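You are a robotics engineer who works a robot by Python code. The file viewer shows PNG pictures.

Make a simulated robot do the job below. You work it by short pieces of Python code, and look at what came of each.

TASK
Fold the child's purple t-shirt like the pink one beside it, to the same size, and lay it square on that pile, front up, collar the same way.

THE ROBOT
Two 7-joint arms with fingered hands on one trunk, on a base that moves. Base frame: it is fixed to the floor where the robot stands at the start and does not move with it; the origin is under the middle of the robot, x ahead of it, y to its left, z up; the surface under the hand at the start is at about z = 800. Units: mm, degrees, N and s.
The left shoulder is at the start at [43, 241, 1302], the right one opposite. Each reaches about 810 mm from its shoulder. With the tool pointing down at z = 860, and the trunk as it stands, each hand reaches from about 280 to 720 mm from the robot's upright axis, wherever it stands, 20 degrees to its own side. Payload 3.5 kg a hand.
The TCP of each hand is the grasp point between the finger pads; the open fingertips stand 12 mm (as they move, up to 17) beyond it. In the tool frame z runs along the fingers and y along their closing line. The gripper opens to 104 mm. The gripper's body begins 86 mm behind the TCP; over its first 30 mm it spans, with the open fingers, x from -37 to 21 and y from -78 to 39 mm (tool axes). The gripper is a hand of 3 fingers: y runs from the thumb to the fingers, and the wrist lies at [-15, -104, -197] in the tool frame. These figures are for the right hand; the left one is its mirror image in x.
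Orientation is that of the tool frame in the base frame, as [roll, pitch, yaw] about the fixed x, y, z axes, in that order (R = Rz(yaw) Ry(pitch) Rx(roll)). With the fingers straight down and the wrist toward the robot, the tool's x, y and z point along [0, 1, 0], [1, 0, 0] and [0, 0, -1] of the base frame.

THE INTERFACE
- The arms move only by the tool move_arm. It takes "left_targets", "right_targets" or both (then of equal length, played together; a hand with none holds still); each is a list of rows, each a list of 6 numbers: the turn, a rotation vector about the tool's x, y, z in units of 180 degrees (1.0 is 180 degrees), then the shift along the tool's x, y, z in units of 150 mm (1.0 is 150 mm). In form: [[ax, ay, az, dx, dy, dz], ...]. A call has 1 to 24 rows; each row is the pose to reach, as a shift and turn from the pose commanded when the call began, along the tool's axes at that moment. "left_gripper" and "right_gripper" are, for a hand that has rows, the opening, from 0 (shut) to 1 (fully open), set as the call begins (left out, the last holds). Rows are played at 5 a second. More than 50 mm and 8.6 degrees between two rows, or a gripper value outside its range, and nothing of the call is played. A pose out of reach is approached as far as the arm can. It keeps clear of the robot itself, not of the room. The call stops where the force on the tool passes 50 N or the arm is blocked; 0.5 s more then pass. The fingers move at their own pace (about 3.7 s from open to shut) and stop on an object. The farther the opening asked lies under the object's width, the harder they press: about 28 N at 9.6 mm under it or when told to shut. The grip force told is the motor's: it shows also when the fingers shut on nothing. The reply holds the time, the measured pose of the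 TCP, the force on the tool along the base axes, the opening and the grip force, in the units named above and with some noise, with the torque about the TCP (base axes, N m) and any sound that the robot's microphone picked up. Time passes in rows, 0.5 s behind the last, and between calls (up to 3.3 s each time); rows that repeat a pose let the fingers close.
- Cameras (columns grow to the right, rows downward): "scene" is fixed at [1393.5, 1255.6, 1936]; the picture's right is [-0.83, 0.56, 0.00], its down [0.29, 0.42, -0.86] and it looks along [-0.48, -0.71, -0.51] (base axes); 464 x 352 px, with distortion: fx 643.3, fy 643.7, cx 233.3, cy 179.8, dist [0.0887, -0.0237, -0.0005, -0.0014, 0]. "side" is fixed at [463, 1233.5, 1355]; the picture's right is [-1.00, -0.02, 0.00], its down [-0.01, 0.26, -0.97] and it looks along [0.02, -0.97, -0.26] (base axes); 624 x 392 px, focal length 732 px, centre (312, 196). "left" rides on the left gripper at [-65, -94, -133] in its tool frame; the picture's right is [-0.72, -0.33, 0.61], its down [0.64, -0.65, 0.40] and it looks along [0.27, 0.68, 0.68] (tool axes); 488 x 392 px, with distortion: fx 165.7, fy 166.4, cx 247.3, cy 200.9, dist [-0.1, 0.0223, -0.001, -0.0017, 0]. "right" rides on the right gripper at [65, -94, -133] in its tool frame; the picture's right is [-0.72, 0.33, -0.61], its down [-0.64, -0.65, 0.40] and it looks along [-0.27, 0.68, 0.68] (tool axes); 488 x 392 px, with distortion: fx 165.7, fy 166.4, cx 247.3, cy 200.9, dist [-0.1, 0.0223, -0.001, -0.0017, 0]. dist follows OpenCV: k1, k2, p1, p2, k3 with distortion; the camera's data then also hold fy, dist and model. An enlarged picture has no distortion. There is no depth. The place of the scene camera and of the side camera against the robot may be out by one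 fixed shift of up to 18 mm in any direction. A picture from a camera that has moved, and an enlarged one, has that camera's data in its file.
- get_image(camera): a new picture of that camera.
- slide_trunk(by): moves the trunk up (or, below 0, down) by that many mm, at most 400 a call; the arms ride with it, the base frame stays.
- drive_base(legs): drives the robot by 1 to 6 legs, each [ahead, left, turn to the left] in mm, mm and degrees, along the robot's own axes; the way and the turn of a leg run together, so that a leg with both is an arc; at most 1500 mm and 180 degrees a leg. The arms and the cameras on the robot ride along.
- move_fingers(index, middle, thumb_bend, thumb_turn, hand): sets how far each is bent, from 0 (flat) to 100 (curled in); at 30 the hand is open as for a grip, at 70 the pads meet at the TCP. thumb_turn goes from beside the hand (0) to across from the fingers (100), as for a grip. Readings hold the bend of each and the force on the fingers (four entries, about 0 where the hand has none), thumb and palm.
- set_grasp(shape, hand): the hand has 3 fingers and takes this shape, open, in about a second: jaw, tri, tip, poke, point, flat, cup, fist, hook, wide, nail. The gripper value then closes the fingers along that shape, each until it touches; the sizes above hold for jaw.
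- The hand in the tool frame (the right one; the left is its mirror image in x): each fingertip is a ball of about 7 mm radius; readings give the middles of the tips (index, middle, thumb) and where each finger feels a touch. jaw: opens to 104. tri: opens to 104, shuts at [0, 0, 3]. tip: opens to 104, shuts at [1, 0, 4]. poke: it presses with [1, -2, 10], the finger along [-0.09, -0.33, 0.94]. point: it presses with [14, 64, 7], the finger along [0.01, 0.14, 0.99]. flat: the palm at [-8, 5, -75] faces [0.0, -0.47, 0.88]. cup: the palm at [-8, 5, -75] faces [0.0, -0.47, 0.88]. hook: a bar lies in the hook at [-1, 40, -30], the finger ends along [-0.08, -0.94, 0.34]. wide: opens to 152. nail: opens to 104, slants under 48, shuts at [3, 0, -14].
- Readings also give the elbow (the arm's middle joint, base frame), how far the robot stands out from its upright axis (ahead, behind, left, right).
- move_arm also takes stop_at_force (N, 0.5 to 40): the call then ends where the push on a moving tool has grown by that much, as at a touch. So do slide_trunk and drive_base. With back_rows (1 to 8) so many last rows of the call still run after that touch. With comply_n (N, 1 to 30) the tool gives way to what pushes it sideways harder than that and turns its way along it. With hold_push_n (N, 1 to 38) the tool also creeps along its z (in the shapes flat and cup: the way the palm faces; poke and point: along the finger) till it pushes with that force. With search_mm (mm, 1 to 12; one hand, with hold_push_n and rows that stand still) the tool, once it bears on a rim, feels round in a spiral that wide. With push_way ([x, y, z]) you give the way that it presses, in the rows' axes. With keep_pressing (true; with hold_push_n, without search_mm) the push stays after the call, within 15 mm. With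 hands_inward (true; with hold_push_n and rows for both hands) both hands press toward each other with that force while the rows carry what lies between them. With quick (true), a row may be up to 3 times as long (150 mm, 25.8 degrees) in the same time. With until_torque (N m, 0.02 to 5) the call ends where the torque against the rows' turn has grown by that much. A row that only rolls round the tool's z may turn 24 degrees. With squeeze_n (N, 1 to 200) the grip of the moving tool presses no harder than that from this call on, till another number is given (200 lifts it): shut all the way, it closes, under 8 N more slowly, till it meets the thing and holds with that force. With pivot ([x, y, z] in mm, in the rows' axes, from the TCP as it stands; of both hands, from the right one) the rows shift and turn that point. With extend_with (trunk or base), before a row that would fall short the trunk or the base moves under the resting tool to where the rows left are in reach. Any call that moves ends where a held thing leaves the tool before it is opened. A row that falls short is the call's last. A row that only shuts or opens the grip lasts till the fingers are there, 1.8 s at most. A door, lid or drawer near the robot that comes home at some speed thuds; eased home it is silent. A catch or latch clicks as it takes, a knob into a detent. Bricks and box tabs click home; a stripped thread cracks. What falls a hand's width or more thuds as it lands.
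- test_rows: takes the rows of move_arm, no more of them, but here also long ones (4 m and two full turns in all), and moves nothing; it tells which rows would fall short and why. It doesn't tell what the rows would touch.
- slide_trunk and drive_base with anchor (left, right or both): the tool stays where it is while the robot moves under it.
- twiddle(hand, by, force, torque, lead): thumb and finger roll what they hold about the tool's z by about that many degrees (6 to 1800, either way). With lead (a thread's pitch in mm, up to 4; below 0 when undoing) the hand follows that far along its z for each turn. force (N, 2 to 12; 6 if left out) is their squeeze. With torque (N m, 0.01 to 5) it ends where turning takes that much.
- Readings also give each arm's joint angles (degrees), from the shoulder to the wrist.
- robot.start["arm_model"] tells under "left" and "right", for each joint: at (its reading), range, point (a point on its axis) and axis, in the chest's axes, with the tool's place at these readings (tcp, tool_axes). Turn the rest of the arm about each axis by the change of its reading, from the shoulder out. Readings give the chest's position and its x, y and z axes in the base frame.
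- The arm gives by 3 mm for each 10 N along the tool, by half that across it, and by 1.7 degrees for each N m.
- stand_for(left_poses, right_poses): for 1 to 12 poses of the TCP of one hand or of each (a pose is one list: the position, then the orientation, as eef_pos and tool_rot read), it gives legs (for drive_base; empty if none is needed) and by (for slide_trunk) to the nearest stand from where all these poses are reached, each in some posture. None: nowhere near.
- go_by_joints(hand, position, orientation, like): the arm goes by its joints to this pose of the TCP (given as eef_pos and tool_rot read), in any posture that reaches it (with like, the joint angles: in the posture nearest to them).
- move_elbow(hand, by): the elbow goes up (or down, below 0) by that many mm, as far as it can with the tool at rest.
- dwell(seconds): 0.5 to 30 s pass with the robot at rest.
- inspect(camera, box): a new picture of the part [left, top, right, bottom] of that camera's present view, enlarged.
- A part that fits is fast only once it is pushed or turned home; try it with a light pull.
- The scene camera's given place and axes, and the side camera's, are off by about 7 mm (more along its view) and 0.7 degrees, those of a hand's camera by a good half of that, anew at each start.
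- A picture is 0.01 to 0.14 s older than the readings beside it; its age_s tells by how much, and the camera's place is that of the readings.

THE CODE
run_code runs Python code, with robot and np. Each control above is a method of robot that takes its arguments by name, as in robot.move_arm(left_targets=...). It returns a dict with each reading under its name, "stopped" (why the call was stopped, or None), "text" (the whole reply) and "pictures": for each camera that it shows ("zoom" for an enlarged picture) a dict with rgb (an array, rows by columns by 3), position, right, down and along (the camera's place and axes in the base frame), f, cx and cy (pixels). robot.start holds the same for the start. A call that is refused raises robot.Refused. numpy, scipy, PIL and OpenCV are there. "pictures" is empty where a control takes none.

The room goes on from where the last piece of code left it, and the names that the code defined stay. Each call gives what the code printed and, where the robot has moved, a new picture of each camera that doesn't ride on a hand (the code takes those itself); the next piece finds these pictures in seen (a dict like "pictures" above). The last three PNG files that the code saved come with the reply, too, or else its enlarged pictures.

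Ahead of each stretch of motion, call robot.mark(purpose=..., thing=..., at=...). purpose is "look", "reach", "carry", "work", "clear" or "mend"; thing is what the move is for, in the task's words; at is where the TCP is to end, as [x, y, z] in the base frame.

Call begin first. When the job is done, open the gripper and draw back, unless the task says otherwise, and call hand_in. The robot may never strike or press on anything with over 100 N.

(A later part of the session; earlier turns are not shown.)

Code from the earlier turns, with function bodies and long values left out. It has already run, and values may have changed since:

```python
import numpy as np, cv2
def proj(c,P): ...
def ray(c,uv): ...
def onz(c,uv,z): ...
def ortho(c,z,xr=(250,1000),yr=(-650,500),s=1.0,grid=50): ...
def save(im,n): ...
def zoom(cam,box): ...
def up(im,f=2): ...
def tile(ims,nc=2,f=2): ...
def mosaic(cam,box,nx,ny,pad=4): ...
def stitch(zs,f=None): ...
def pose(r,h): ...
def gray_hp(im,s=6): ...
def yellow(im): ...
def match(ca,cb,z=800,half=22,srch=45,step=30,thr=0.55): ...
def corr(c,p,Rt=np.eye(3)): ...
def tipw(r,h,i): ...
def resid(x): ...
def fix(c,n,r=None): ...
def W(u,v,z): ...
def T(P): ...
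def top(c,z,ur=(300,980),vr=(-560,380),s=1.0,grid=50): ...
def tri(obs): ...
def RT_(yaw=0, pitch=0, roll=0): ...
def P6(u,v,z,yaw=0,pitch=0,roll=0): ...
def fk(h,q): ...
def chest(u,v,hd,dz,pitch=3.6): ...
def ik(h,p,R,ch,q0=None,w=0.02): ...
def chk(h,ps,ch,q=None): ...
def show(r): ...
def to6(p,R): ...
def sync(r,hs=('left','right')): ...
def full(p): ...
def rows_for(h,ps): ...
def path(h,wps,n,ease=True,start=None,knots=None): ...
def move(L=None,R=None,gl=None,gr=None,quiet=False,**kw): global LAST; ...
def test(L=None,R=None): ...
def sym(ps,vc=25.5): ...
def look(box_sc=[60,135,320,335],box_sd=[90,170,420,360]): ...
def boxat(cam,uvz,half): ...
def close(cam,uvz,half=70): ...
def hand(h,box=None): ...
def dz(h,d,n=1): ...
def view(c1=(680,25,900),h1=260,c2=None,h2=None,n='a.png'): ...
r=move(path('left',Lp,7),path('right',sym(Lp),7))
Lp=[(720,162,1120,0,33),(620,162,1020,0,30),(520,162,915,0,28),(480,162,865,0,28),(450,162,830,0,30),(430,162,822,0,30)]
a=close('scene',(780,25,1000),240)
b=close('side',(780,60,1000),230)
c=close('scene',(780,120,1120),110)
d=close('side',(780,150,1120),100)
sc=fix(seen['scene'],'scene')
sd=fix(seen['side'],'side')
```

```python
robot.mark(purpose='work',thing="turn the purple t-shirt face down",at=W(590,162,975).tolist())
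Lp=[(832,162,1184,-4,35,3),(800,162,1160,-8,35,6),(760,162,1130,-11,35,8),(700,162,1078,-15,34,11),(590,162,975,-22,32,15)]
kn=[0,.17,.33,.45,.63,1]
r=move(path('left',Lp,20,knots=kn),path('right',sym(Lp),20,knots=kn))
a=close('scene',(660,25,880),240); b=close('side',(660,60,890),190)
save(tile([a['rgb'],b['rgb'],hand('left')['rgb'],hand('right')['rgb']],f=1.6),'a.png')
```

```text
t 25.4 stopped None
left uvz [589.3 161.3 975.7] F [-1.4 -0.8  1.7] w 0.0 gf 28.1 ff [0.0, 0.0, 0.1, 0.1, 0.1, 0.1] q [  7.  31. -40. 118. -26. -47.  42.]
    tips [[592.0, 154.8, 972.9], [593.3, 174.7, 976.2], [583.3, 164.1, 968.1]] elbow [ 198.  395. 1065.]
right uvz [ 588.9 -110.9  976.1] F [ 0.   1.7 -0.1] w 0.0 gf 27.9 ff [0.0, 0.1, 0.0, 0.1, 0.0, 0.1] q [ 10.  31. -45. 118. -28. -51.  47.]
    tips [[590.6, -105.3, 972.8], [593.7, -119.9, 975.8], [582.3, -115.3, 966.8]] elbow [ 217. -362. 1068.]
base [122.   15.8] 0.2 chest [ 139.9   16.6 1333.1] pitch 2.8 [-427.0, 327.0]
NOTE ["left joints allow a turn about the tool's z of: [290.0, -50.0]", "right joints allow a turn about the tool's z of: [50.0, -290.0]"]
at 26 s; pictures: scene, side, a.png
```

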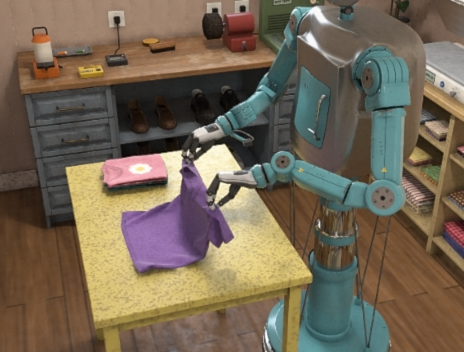

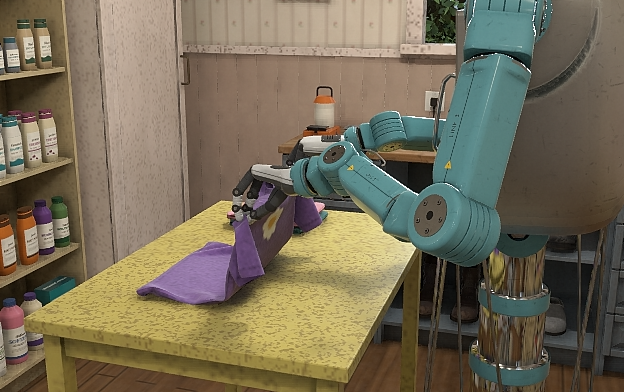

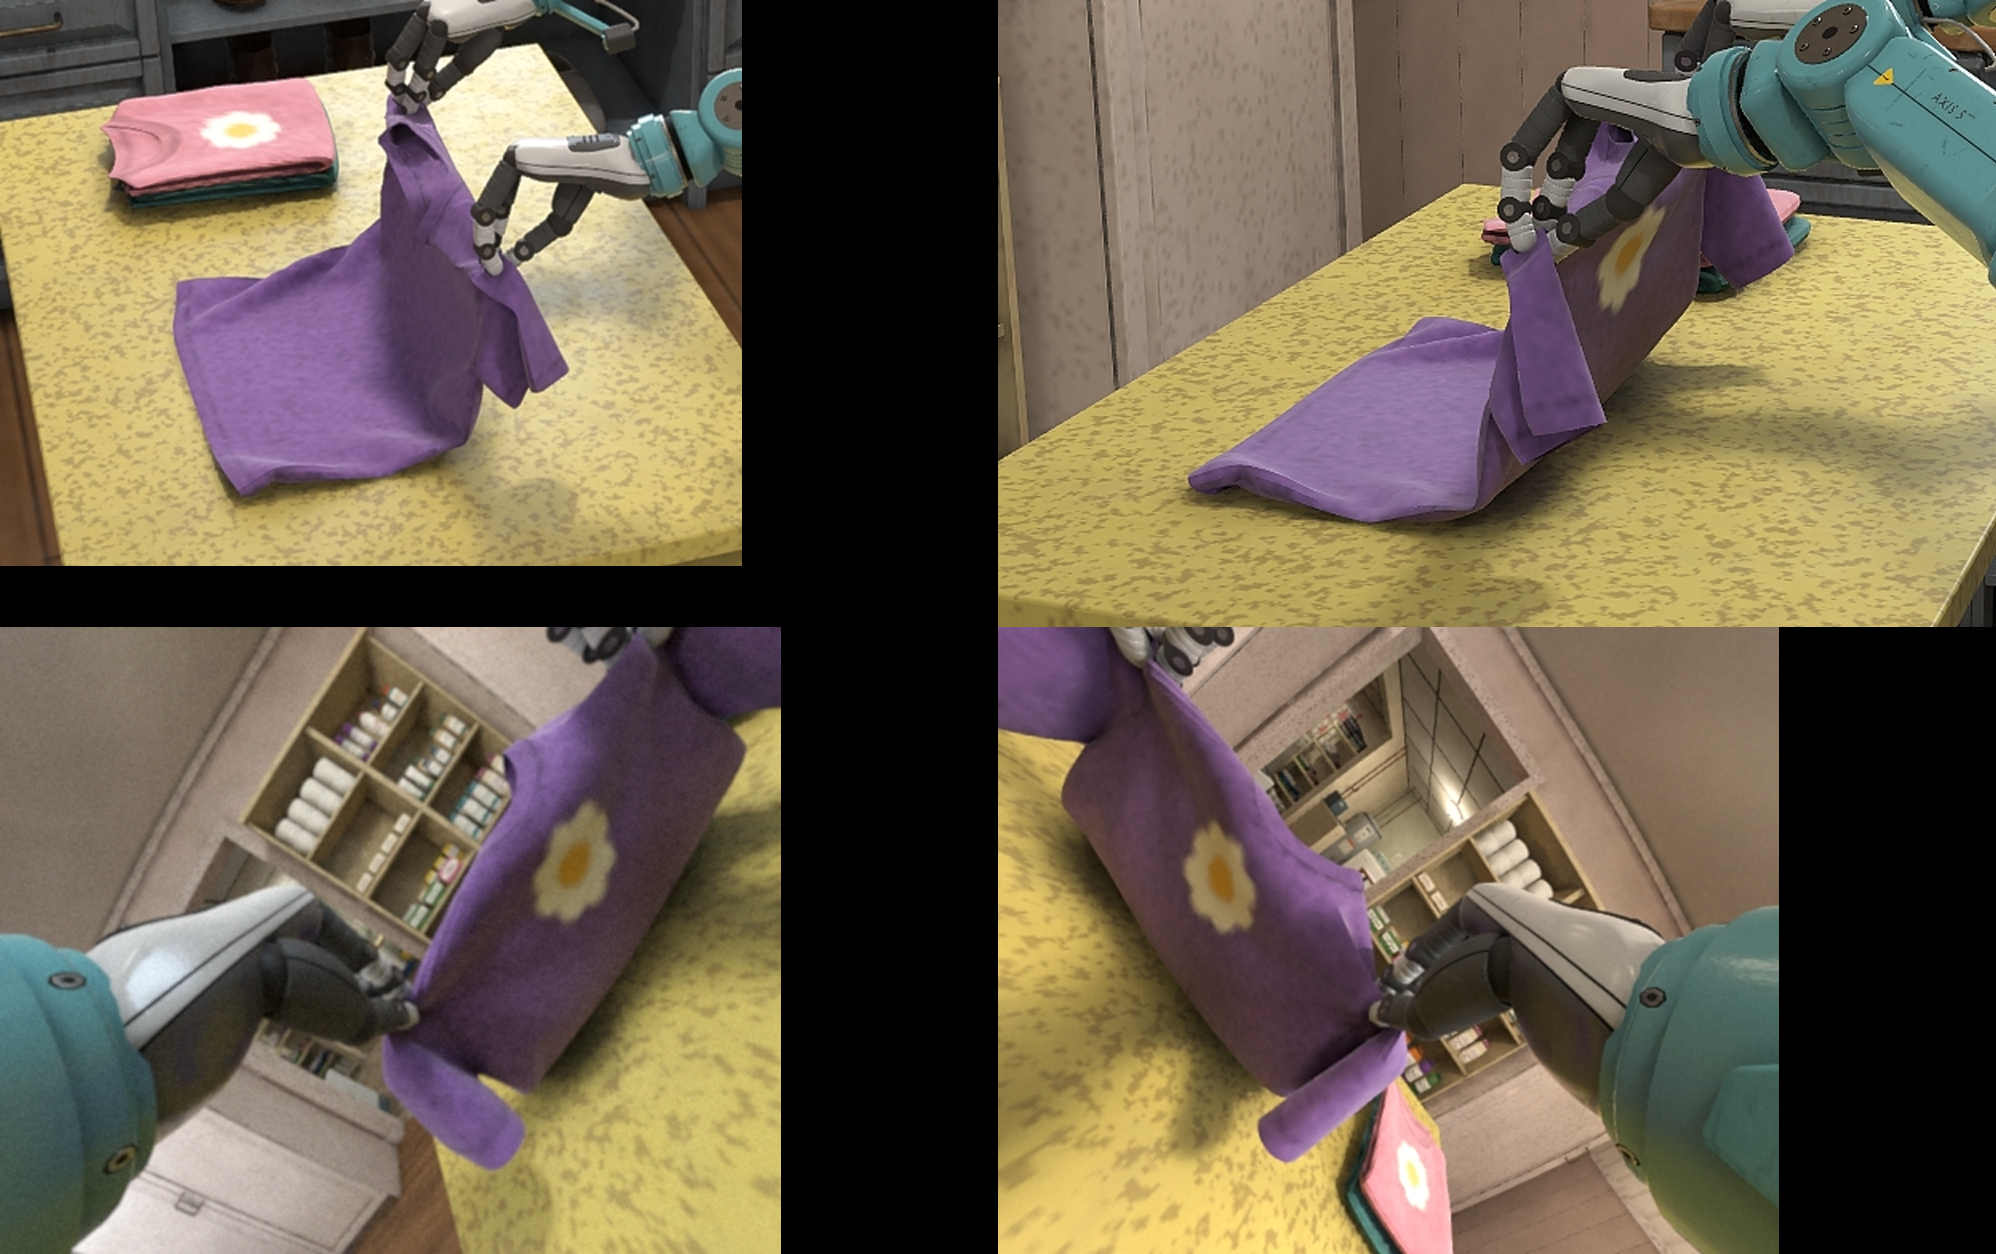

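View /workdir/runs/start0/a.png

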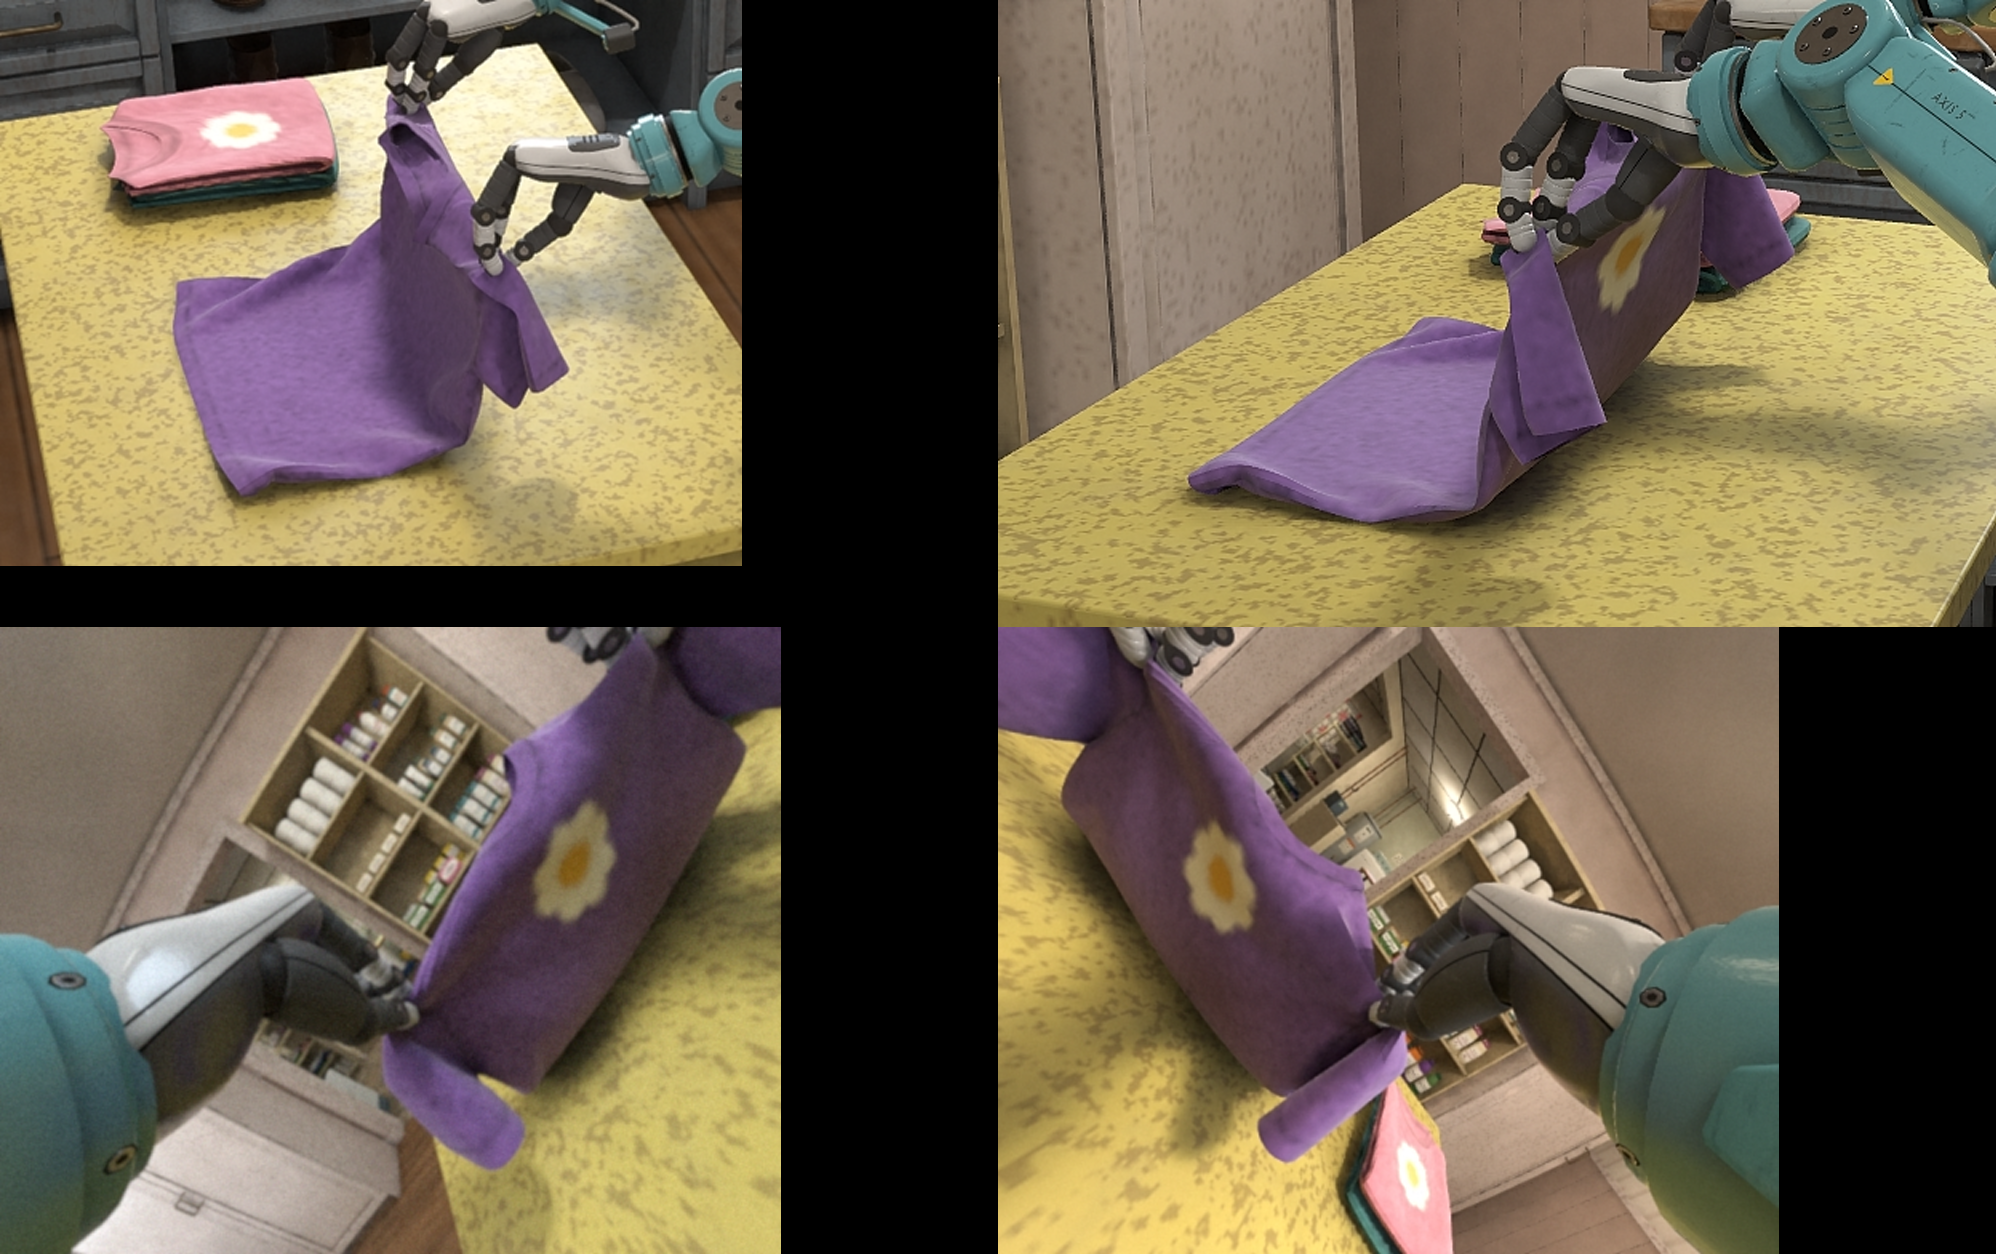

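```python
Lp=[(520,163,915,-25,32,18),(470,164,865,-27,32,20)]
test(Lp+[(440,164,825,-27,32,20)],sym(Lp+[(440,164,825,-27,32,20)]))
r=move(path('left',Lp,9),path('right',sym(Lp),9))
a=close('scene',(620,25,820),220); b=close('side',(620,60,840),170)
save(tile([a['rgb'],b['rgb'],hand('left')['rgb'],hand('right')['rgb']],f=1.6),'a.png')
```

```text
every row is in reach
left fingertips at the last pose, as now bent (base frame): [[469.0, 26.0, 822.0], [476.0, 43.0, 827.0], [464.0, 38.0, 818.0]]
right fingertips at the last pose, as now bent (base frame): [[391.0, -228.0, 823.0], [391.0, -244.0, 827.0], [381.0, -237.0, 819.0]]
t 29.6 stopped None
left uvz [469.5 163.3 865.6] F [-1.4 -2.5  1.6] w 0.0 gf 28.3 ff [0.1, 0.0, 0.0, 0.1, 0.0, 0.1] q [-20.  25. -35. 109. -70. -29.  67.]
    tips [[472.0, 156.8, 862.5], [473.8, 176.5, 867.0], [463.7, 166.7, 858.0]] elbow [  72.  370. 1064.]
right uvz [ 468.2 -112.9  866.8] F [0.5 2.4 0.6] w 0.0 gf 27.4 ff [0.0, 0.0, 0.0, 0.0, 0.0, 0.1] q [-13.  29. -46. 109. -69. -39.  71.]
    tips [[469.9, -107.4, 863.1], [473.4, -121.7, 867.3], [462.1, -118.1, 857.6]] elbow [ 106. -354. 1065.]
base [122.   15.8] 0.2 chest [ 139.9   16.6 1333.3] pitch 2.8 [-427.0, 327.0]
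NOTE ["left joints allow a turn about the tool's z of: [280.0, -60.0]", "right joints allow a turn about the tool's z of: [70.0, -280.0]"]
at 30 s; pictures: scene, side, a.png
```

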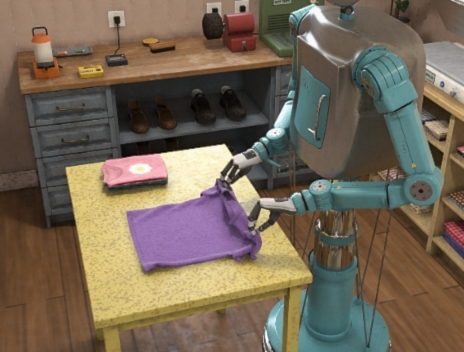

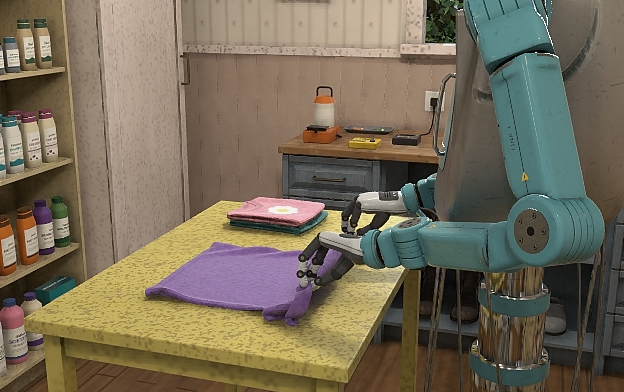

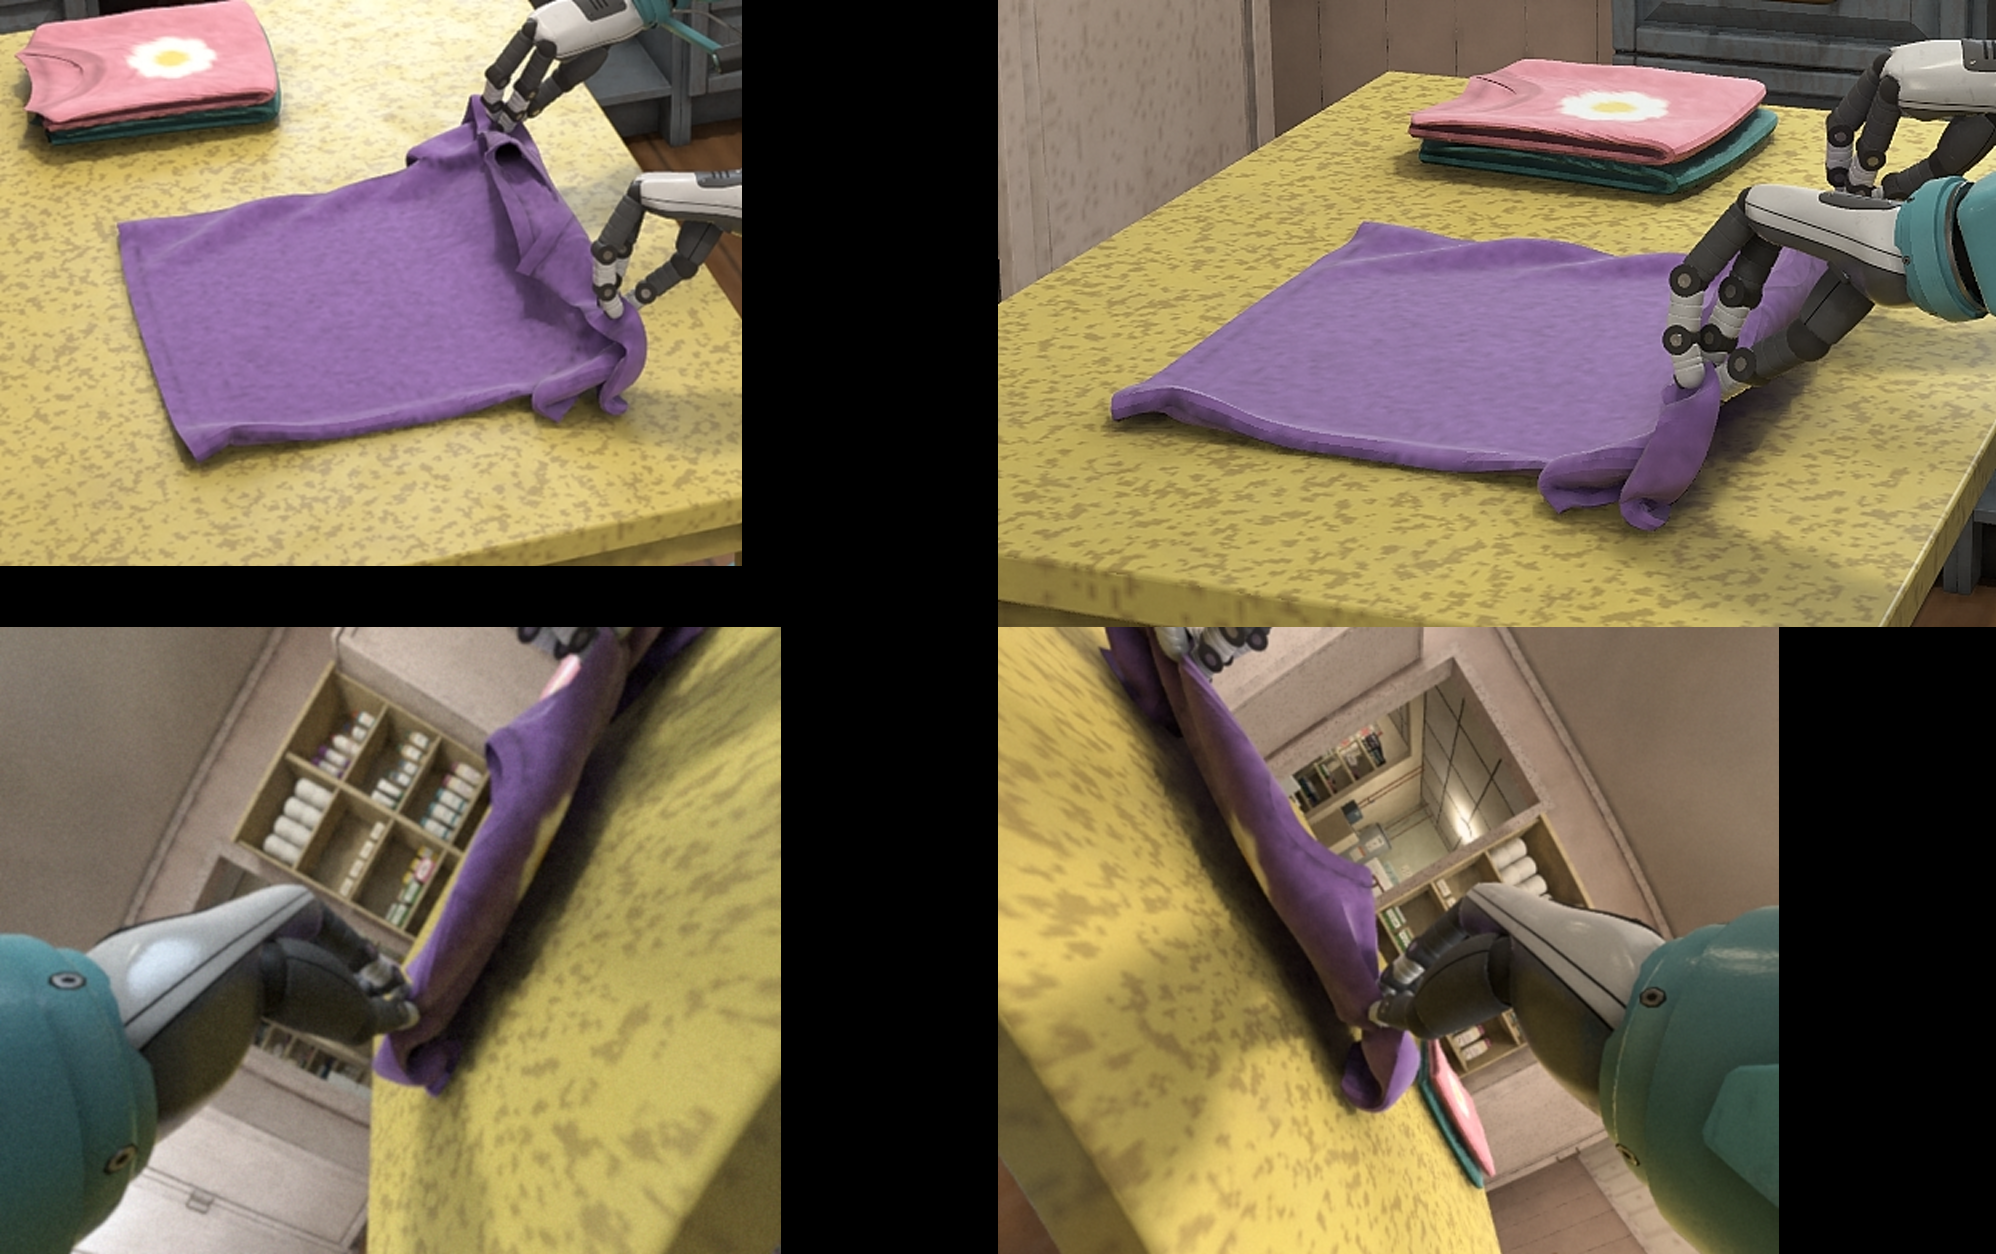

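```python
Lp=[(455,165,852,-27,36,18)]
r=move(path('left',Lp,3),path('right',sym(Lp),3),quiet=True)
robot.mark(purpose='clear',thing="purple t-shirt",at=W(445,190,930).tolist())
Lp=[(455,165,852,-27,36,18)]*2+[(452,165,853,-27,36,18),(448,166,857,-27,35,17),(444,168,868,-27,33,15),(442,173,888,-27,29,12),(444,181,912,-27,24,8),(448,190,930,-27,20,5)]
r=move(Lp,sym(Lp),gl=0.4,gr=0.4)
def survey(n='b.png',z=806,ur=(300,900),vr=(-300,340),s=1.5):
    global SC,SD
    SC=fix(stitch(mosaic('scene',[90,165,300,305],2,2)),'scene'); SD=fix(stitch(mosaic('side',[110,205,410,345],3,2)),'side')
    save(tile([top(SC,z,ur,vr,s),top(SD,z,ur,vr,s)],f=1),n)
survey()
save(tile([close('scene',(480,150,820),120)['rgb'],close('side',(480,150,820),90)['rgb'],close('scene',(480,-90,820),120)['rgb'],close('side',(480,-90,820),90)['rgb']],f=1.5),'a.png')
```

```text
NOTE ["left joints allow a turn about the tool's z of: [280.0, -70.0]", "right joints allow a turn about the tool's z of: [70.0, -280.0]"]
t 34.5 stopped None
left uvz [446.7 190.7 930.4] F [-0.9 -0.2  0.5] w 42.0 gf 0.0 ff [0.0, 0.0, 0.0, 0.0, 0.0, 0.0] q [-11.  52. -40. 132. -18. -41.  50.]
    tips [[468.8, 173.4, 935.2], [476.1, 188.8, 937.1], [423.8, 202.9, 917.9]] elbow [ 131.  483. 1132.]
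right uvz [ 447.  -139.8  931.7] F [-1.7  0.2 -0.2] w 42.5 gf 0.1 ff [0.0, 0.0, 0.1, 0.0, 0.1, 0.0] q [ -6.  52. -47. 133. -21. -45.  54.]
    tips [[469.1, -122.8, 937.7], [476.4, -138.1, 938.4], [423.4, -151.3, 919.0]] elbow [ 153. -448. 1129.]
base [122.   15.8] 0.2 chest [ 139.9   16.7 1333. ] pitch 2.8 [-427.0, 327.0]
NOTE ["left joints allow a turn about the tool's z of: [290.0, -70.0]", "right joints allow a turn about the tool's z of: [80.0, -290.0]"]
at 35 s; pictures: scene, side, b.png, a.png
```

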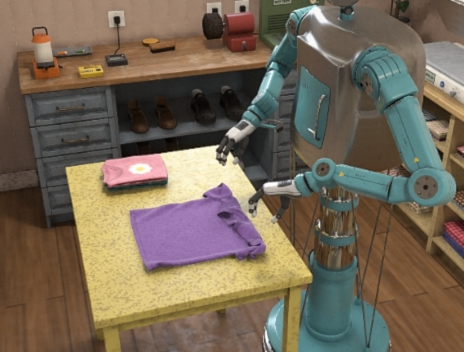

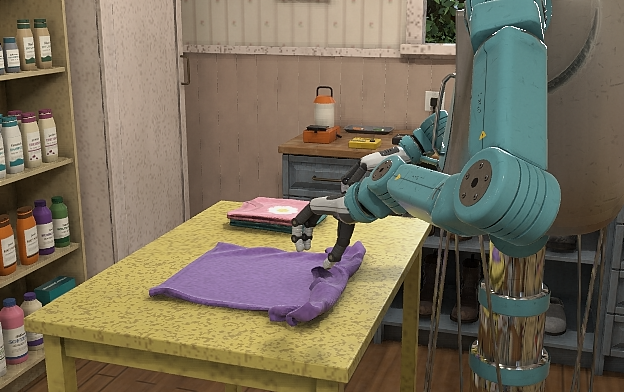

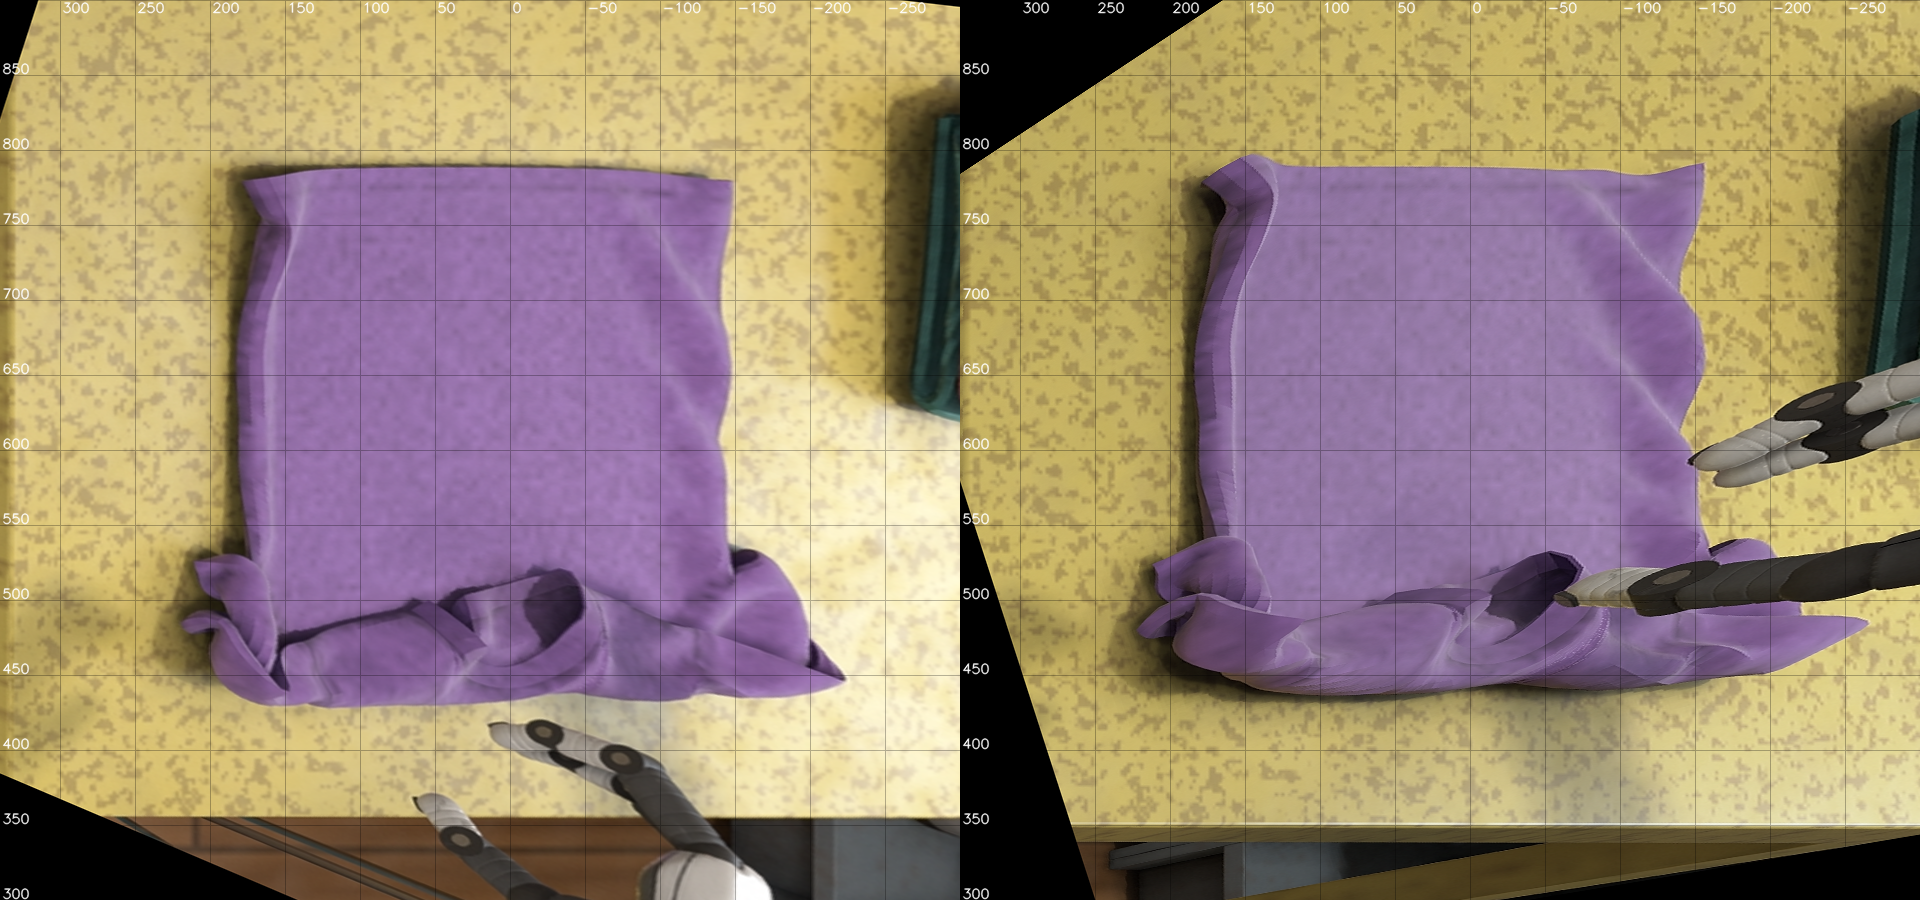

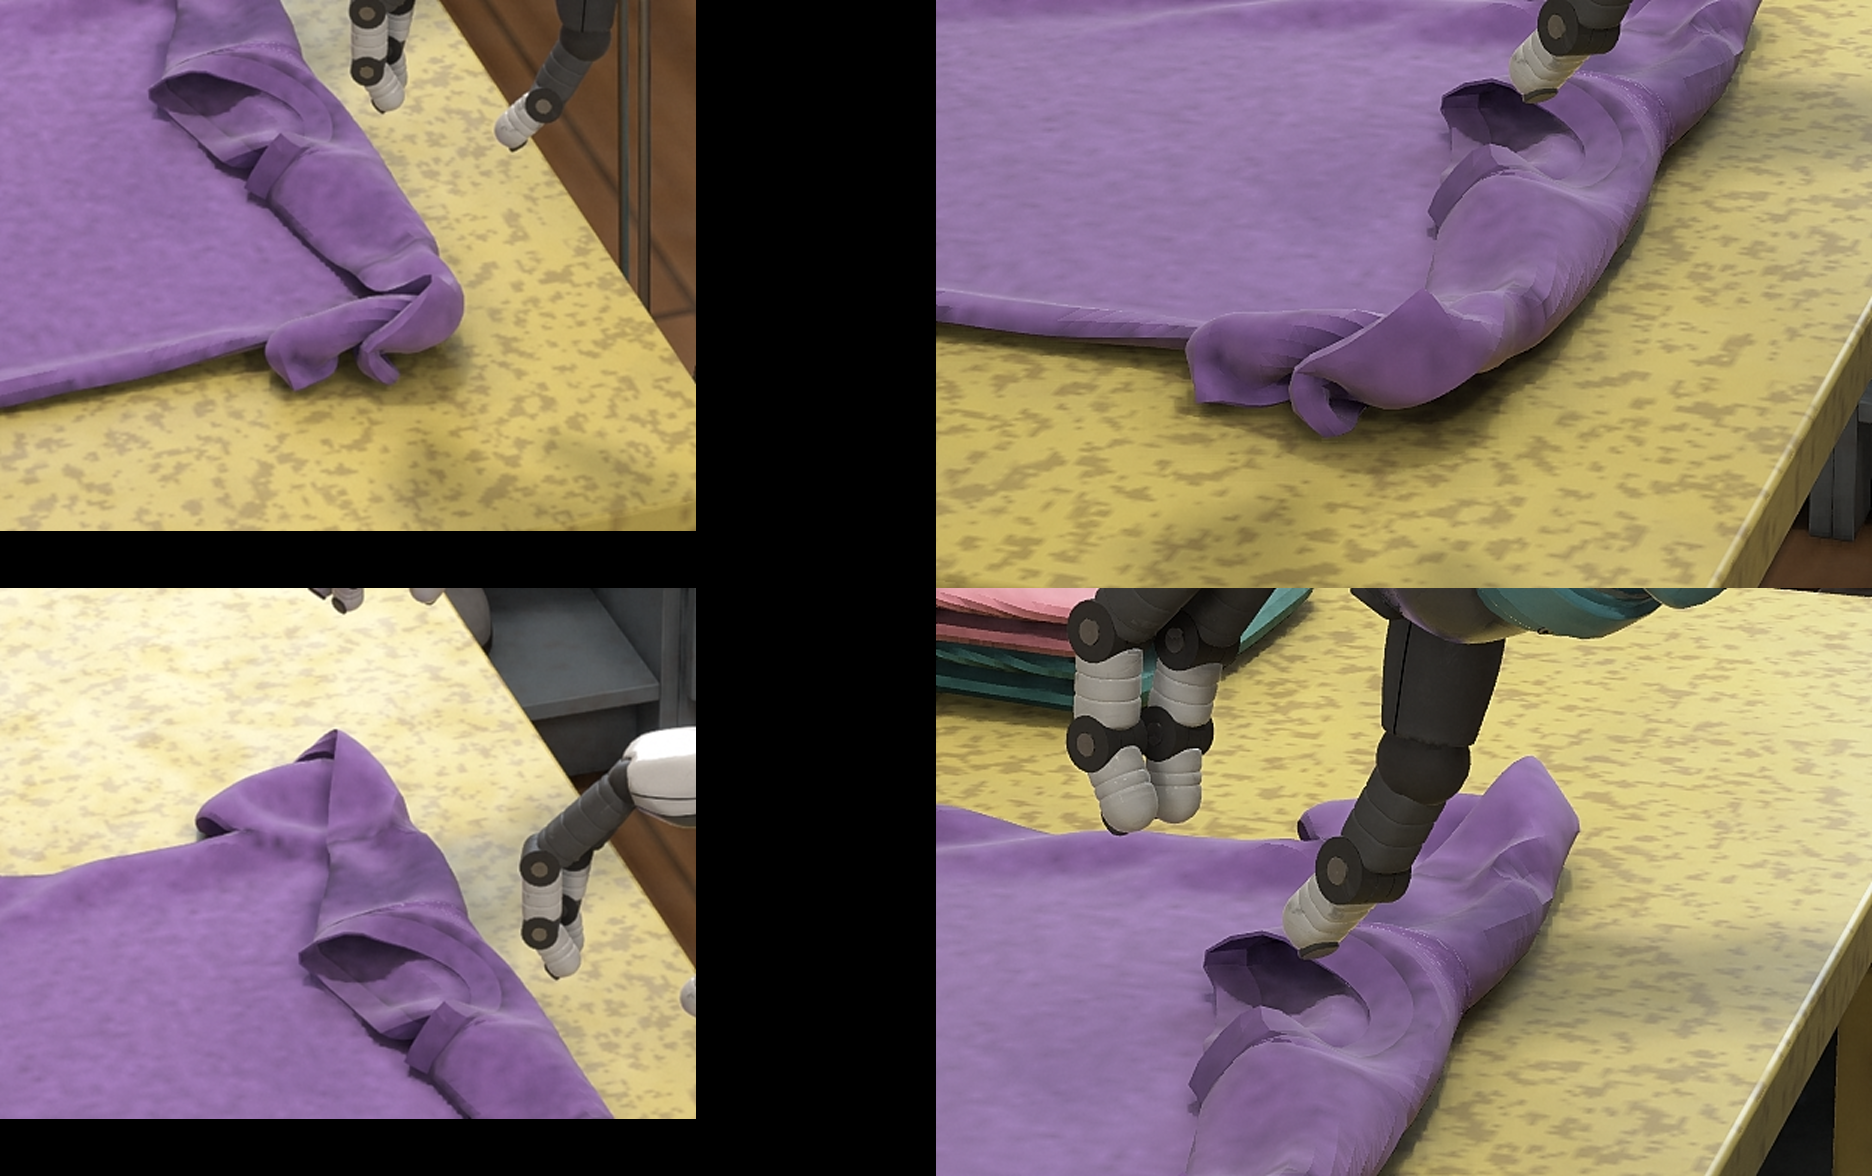

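```python
l=hand('left'); rr=hand('right')
save(tile([l['rgb'],rr['rgb']],f=1.9),'a.png')
save(tile([close('side',(480,185,815),45)['rgb'],close('side',(480,60,815),45)['rgb'],close('scene',(470,160,815),65)['rgb'],close('scene',(480,-140,815),65)['rgb']],f=1.5),'b.png')
```

```text
at 35 s; pictures: a.png, b.png
```

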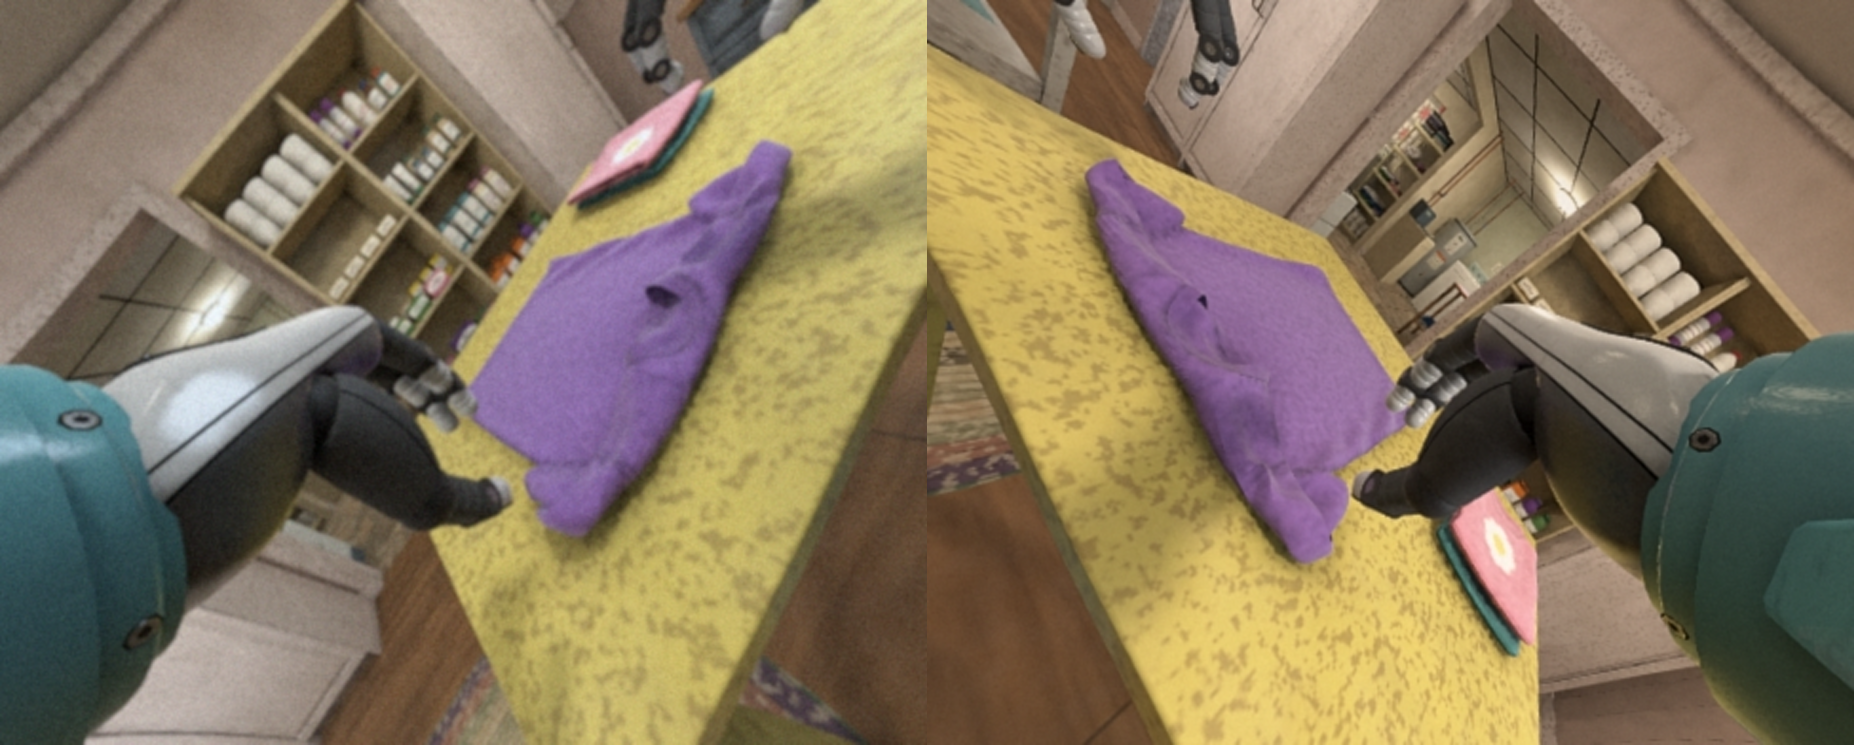

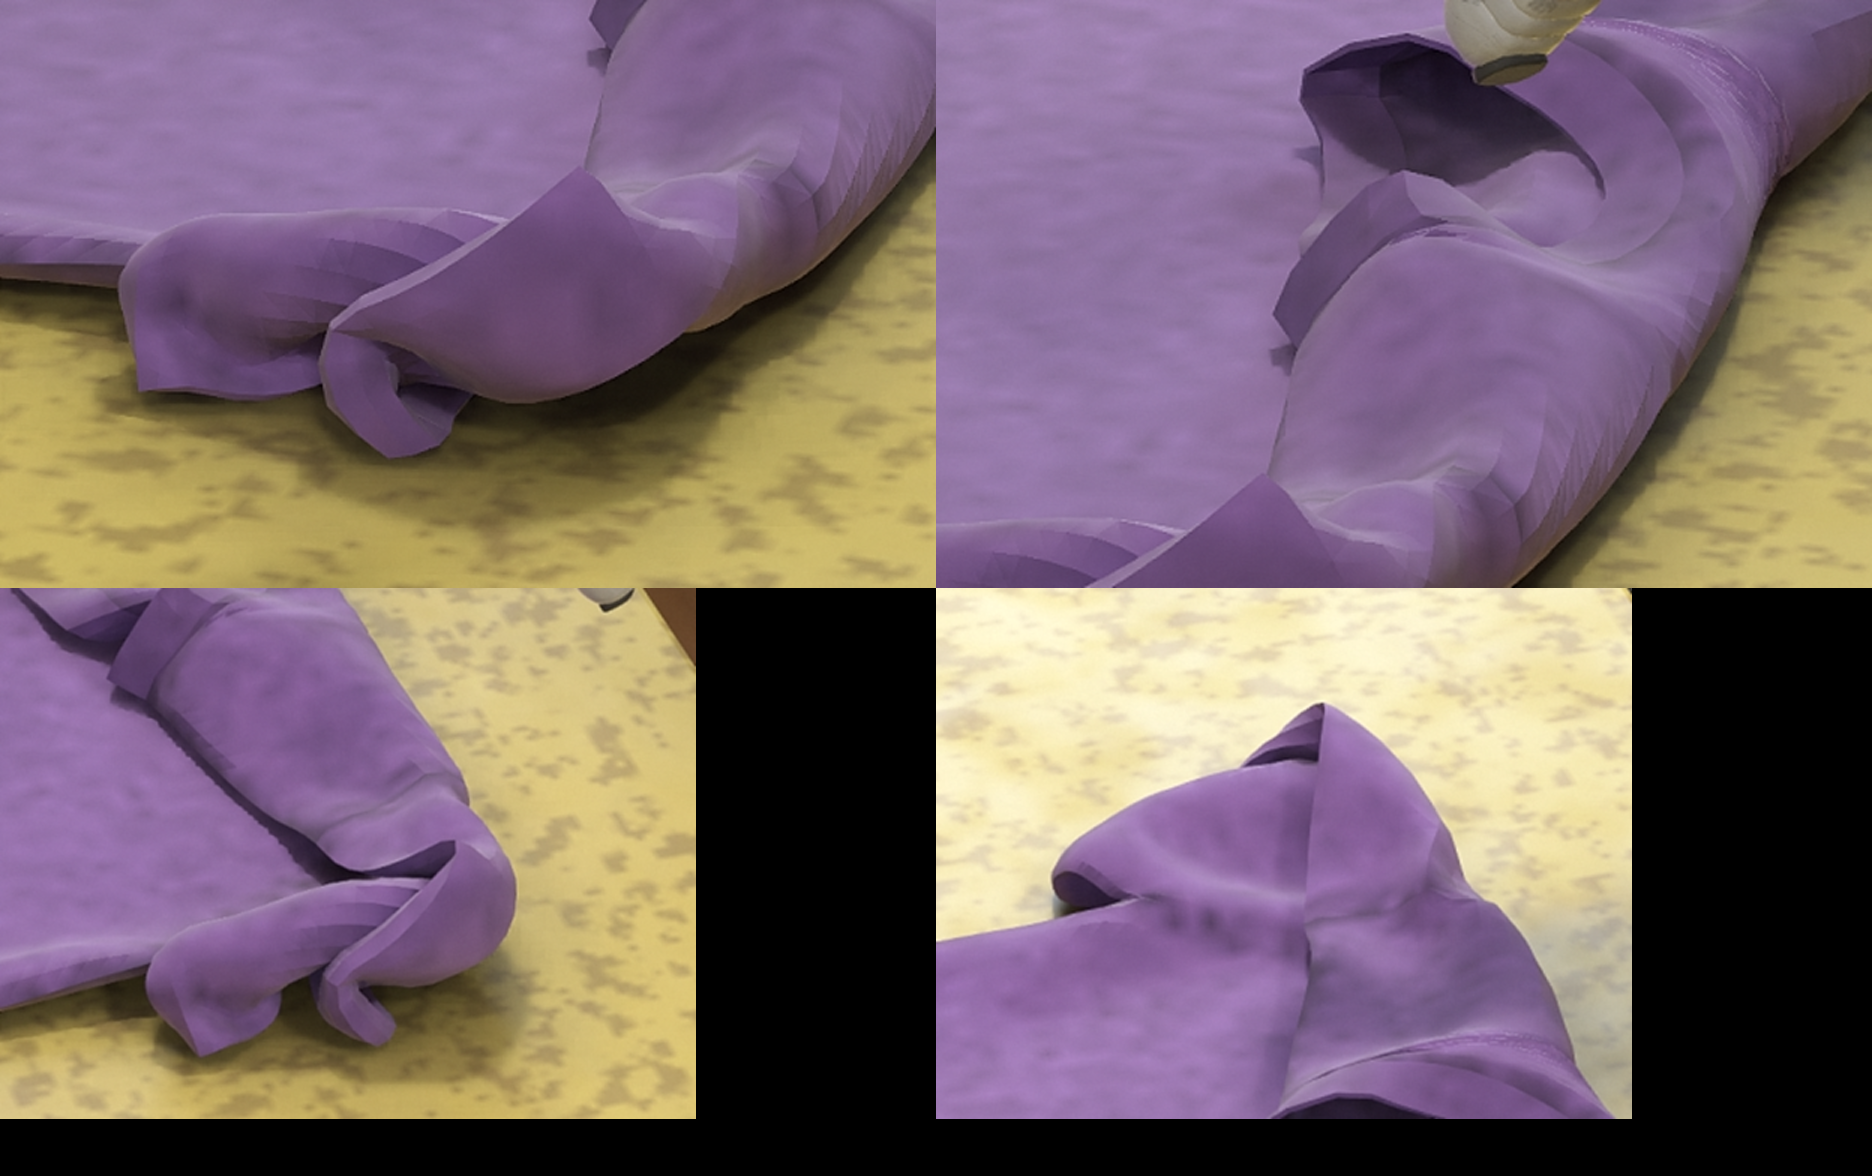

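```python
def tip2tcp(uvz,ang,tip):
    R=RT_(*ang); return np.r_[T(W(*uvz)-R@np.array(tip)),ang]
tipL=[2.5,48.5,3.8]; tipR=[-2.5,48.5,3.8]
for ang in[(-15,-22,0),(-20,-20,-12),(-35,-20,-10)]:
    angR=(-ang[0],ang[1],-ang[2])
    Lp=[tip2tcp((u,v,z),ang,tipL) for u,v,z in[(520,100,860),(520,100,812),(470,100,812),(430,103,812),(400,106,812),(380,108,812),(365,110,812)]]
    Rp=[tip2tcp((u,v,z),angR,tipR) for u,v,z in[(520,-65,860),(520,-65,812),(470,-65,812),(430,-68,812),(400,-71,812),(380,-73,812),(365,-75,812)]]
    print(ang); test(Lp,Rp)
```

```text
(-15, -22, 0)
every row is in reach
left fingertips at the last pose, as now bent (base frame): [[360.0, 5.0, 820.0], [369.0, 20.0, 820.0], [318.0, 38.0, 842.0]]
right fingertips at the last pose, as now bent (base frame): [[308.0, -167.0, 822.0], [308.0, -184.0, 822.0], [255.0, -172.0, 844.0]]
(-20, -20, -12)
every row is in reach
left fingertips at the last pose, as now bent (base frame): [[361.0, 7.0, 821.0], [369.0, 21.0, 817.0], [321.0, 44.0, 840.0]]
right fingertips at the last pose, as now bent (base frame): [[308.0, -169.0, 823.0], [307.0, -185.0, 820.0], [255.0, -178.0, 842.0]]
(-35, -20, -10)
every row is in reach
left fingertips at the last pose, as now bent (base frame): [[362.0, 12.0, 820.0], [375.0, 23.0, 818.0], [334.0, 58.0, 840.0]]
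right fingertips at the last pose, as now bent (base frame): [[306.0, -174.0, 823.0], [311.0, -190.0, 820.0], [258.0, -197.0, 842.0]]
at 35 s; pictures: scene, side
```

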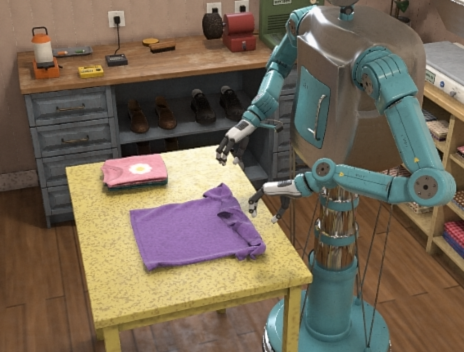

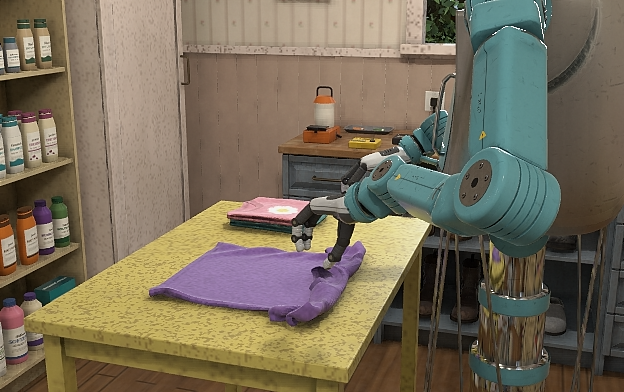

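```python
ang=(-20,-21,-3); angR=(20,-21,3)
robot.mark(purpose='mend',thing="folded-back collar of the purple t-shirt",at=W(*tip2tcp((440,100,812),ang,tipL)[:3]).tolist())
Lw=[tip2tcp((520,125,880),(-22,-8,0),tipL),tip2tcp((530,100,832),ang,tipL),tip2tcp((520,100,813),ang,tipL)]
Rw=[tip2tcp((524,-90,880),(22,-8,0),tipR),tip2tcp((534,-72,832),angR,tipR),tip2tcp((524,-72,813),angR,tipR)]
r=move(path('left',Lw,10),path('right',Rw,10),gl=0.8,gr=0.8)
save(tile([close('side',(490,100,825),60)['rgb'],close('side',(490,-70,825),60)['rgb'],close('scene',(490,100,825),80)['rgb'],close('scene',(490,-70,825),80)['rgb']],f=1.4),'a.png')
```

```text
t 37.0 stopped None
left uvz [477.2 113.3 833.9] F [ 1.3 -0.6  0.8] w 83.6 gf 0.0 ff [0.1, 0.0, 0.0, 0.0, 0.0, 0.0] q [ 22.  22. -52.  98.  23. -78.  32.]
    tips [[516.9, 92.2, 813.2], [523.1, 108.3, 811.8], [432.4, 130.1, 848.8]] elbow [ 270.  351. 1067.]
right uvz [481.1 -85.2 836. ] F [-0.9  0.4  0.9] w 83.6 gf 0.2 ff [0.1, 0.0, 0.0, 0.0, 0.0, 0.0] q [ 25.  26. -55.  98.  26. -76.  35.]
    tips [[520.1, -63.9, 815.0], [525.7, -80.3, 814.5], [436.1, -101.5, 850.7]] elbow [ 284. -331. 1077.]
base [122.   15.8] 0.2 chest [ 139.9   16.6 1333.2] pitch 2.8 [-427.0, 327.0]
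NOTE ["left joints allow a turn about the tool's z of: [110.0, -80.0]", "right joints allow a turn about the tool's z of: [80.0, -110.0]"]
at 37 s; pictures: scene, side, a.png
```

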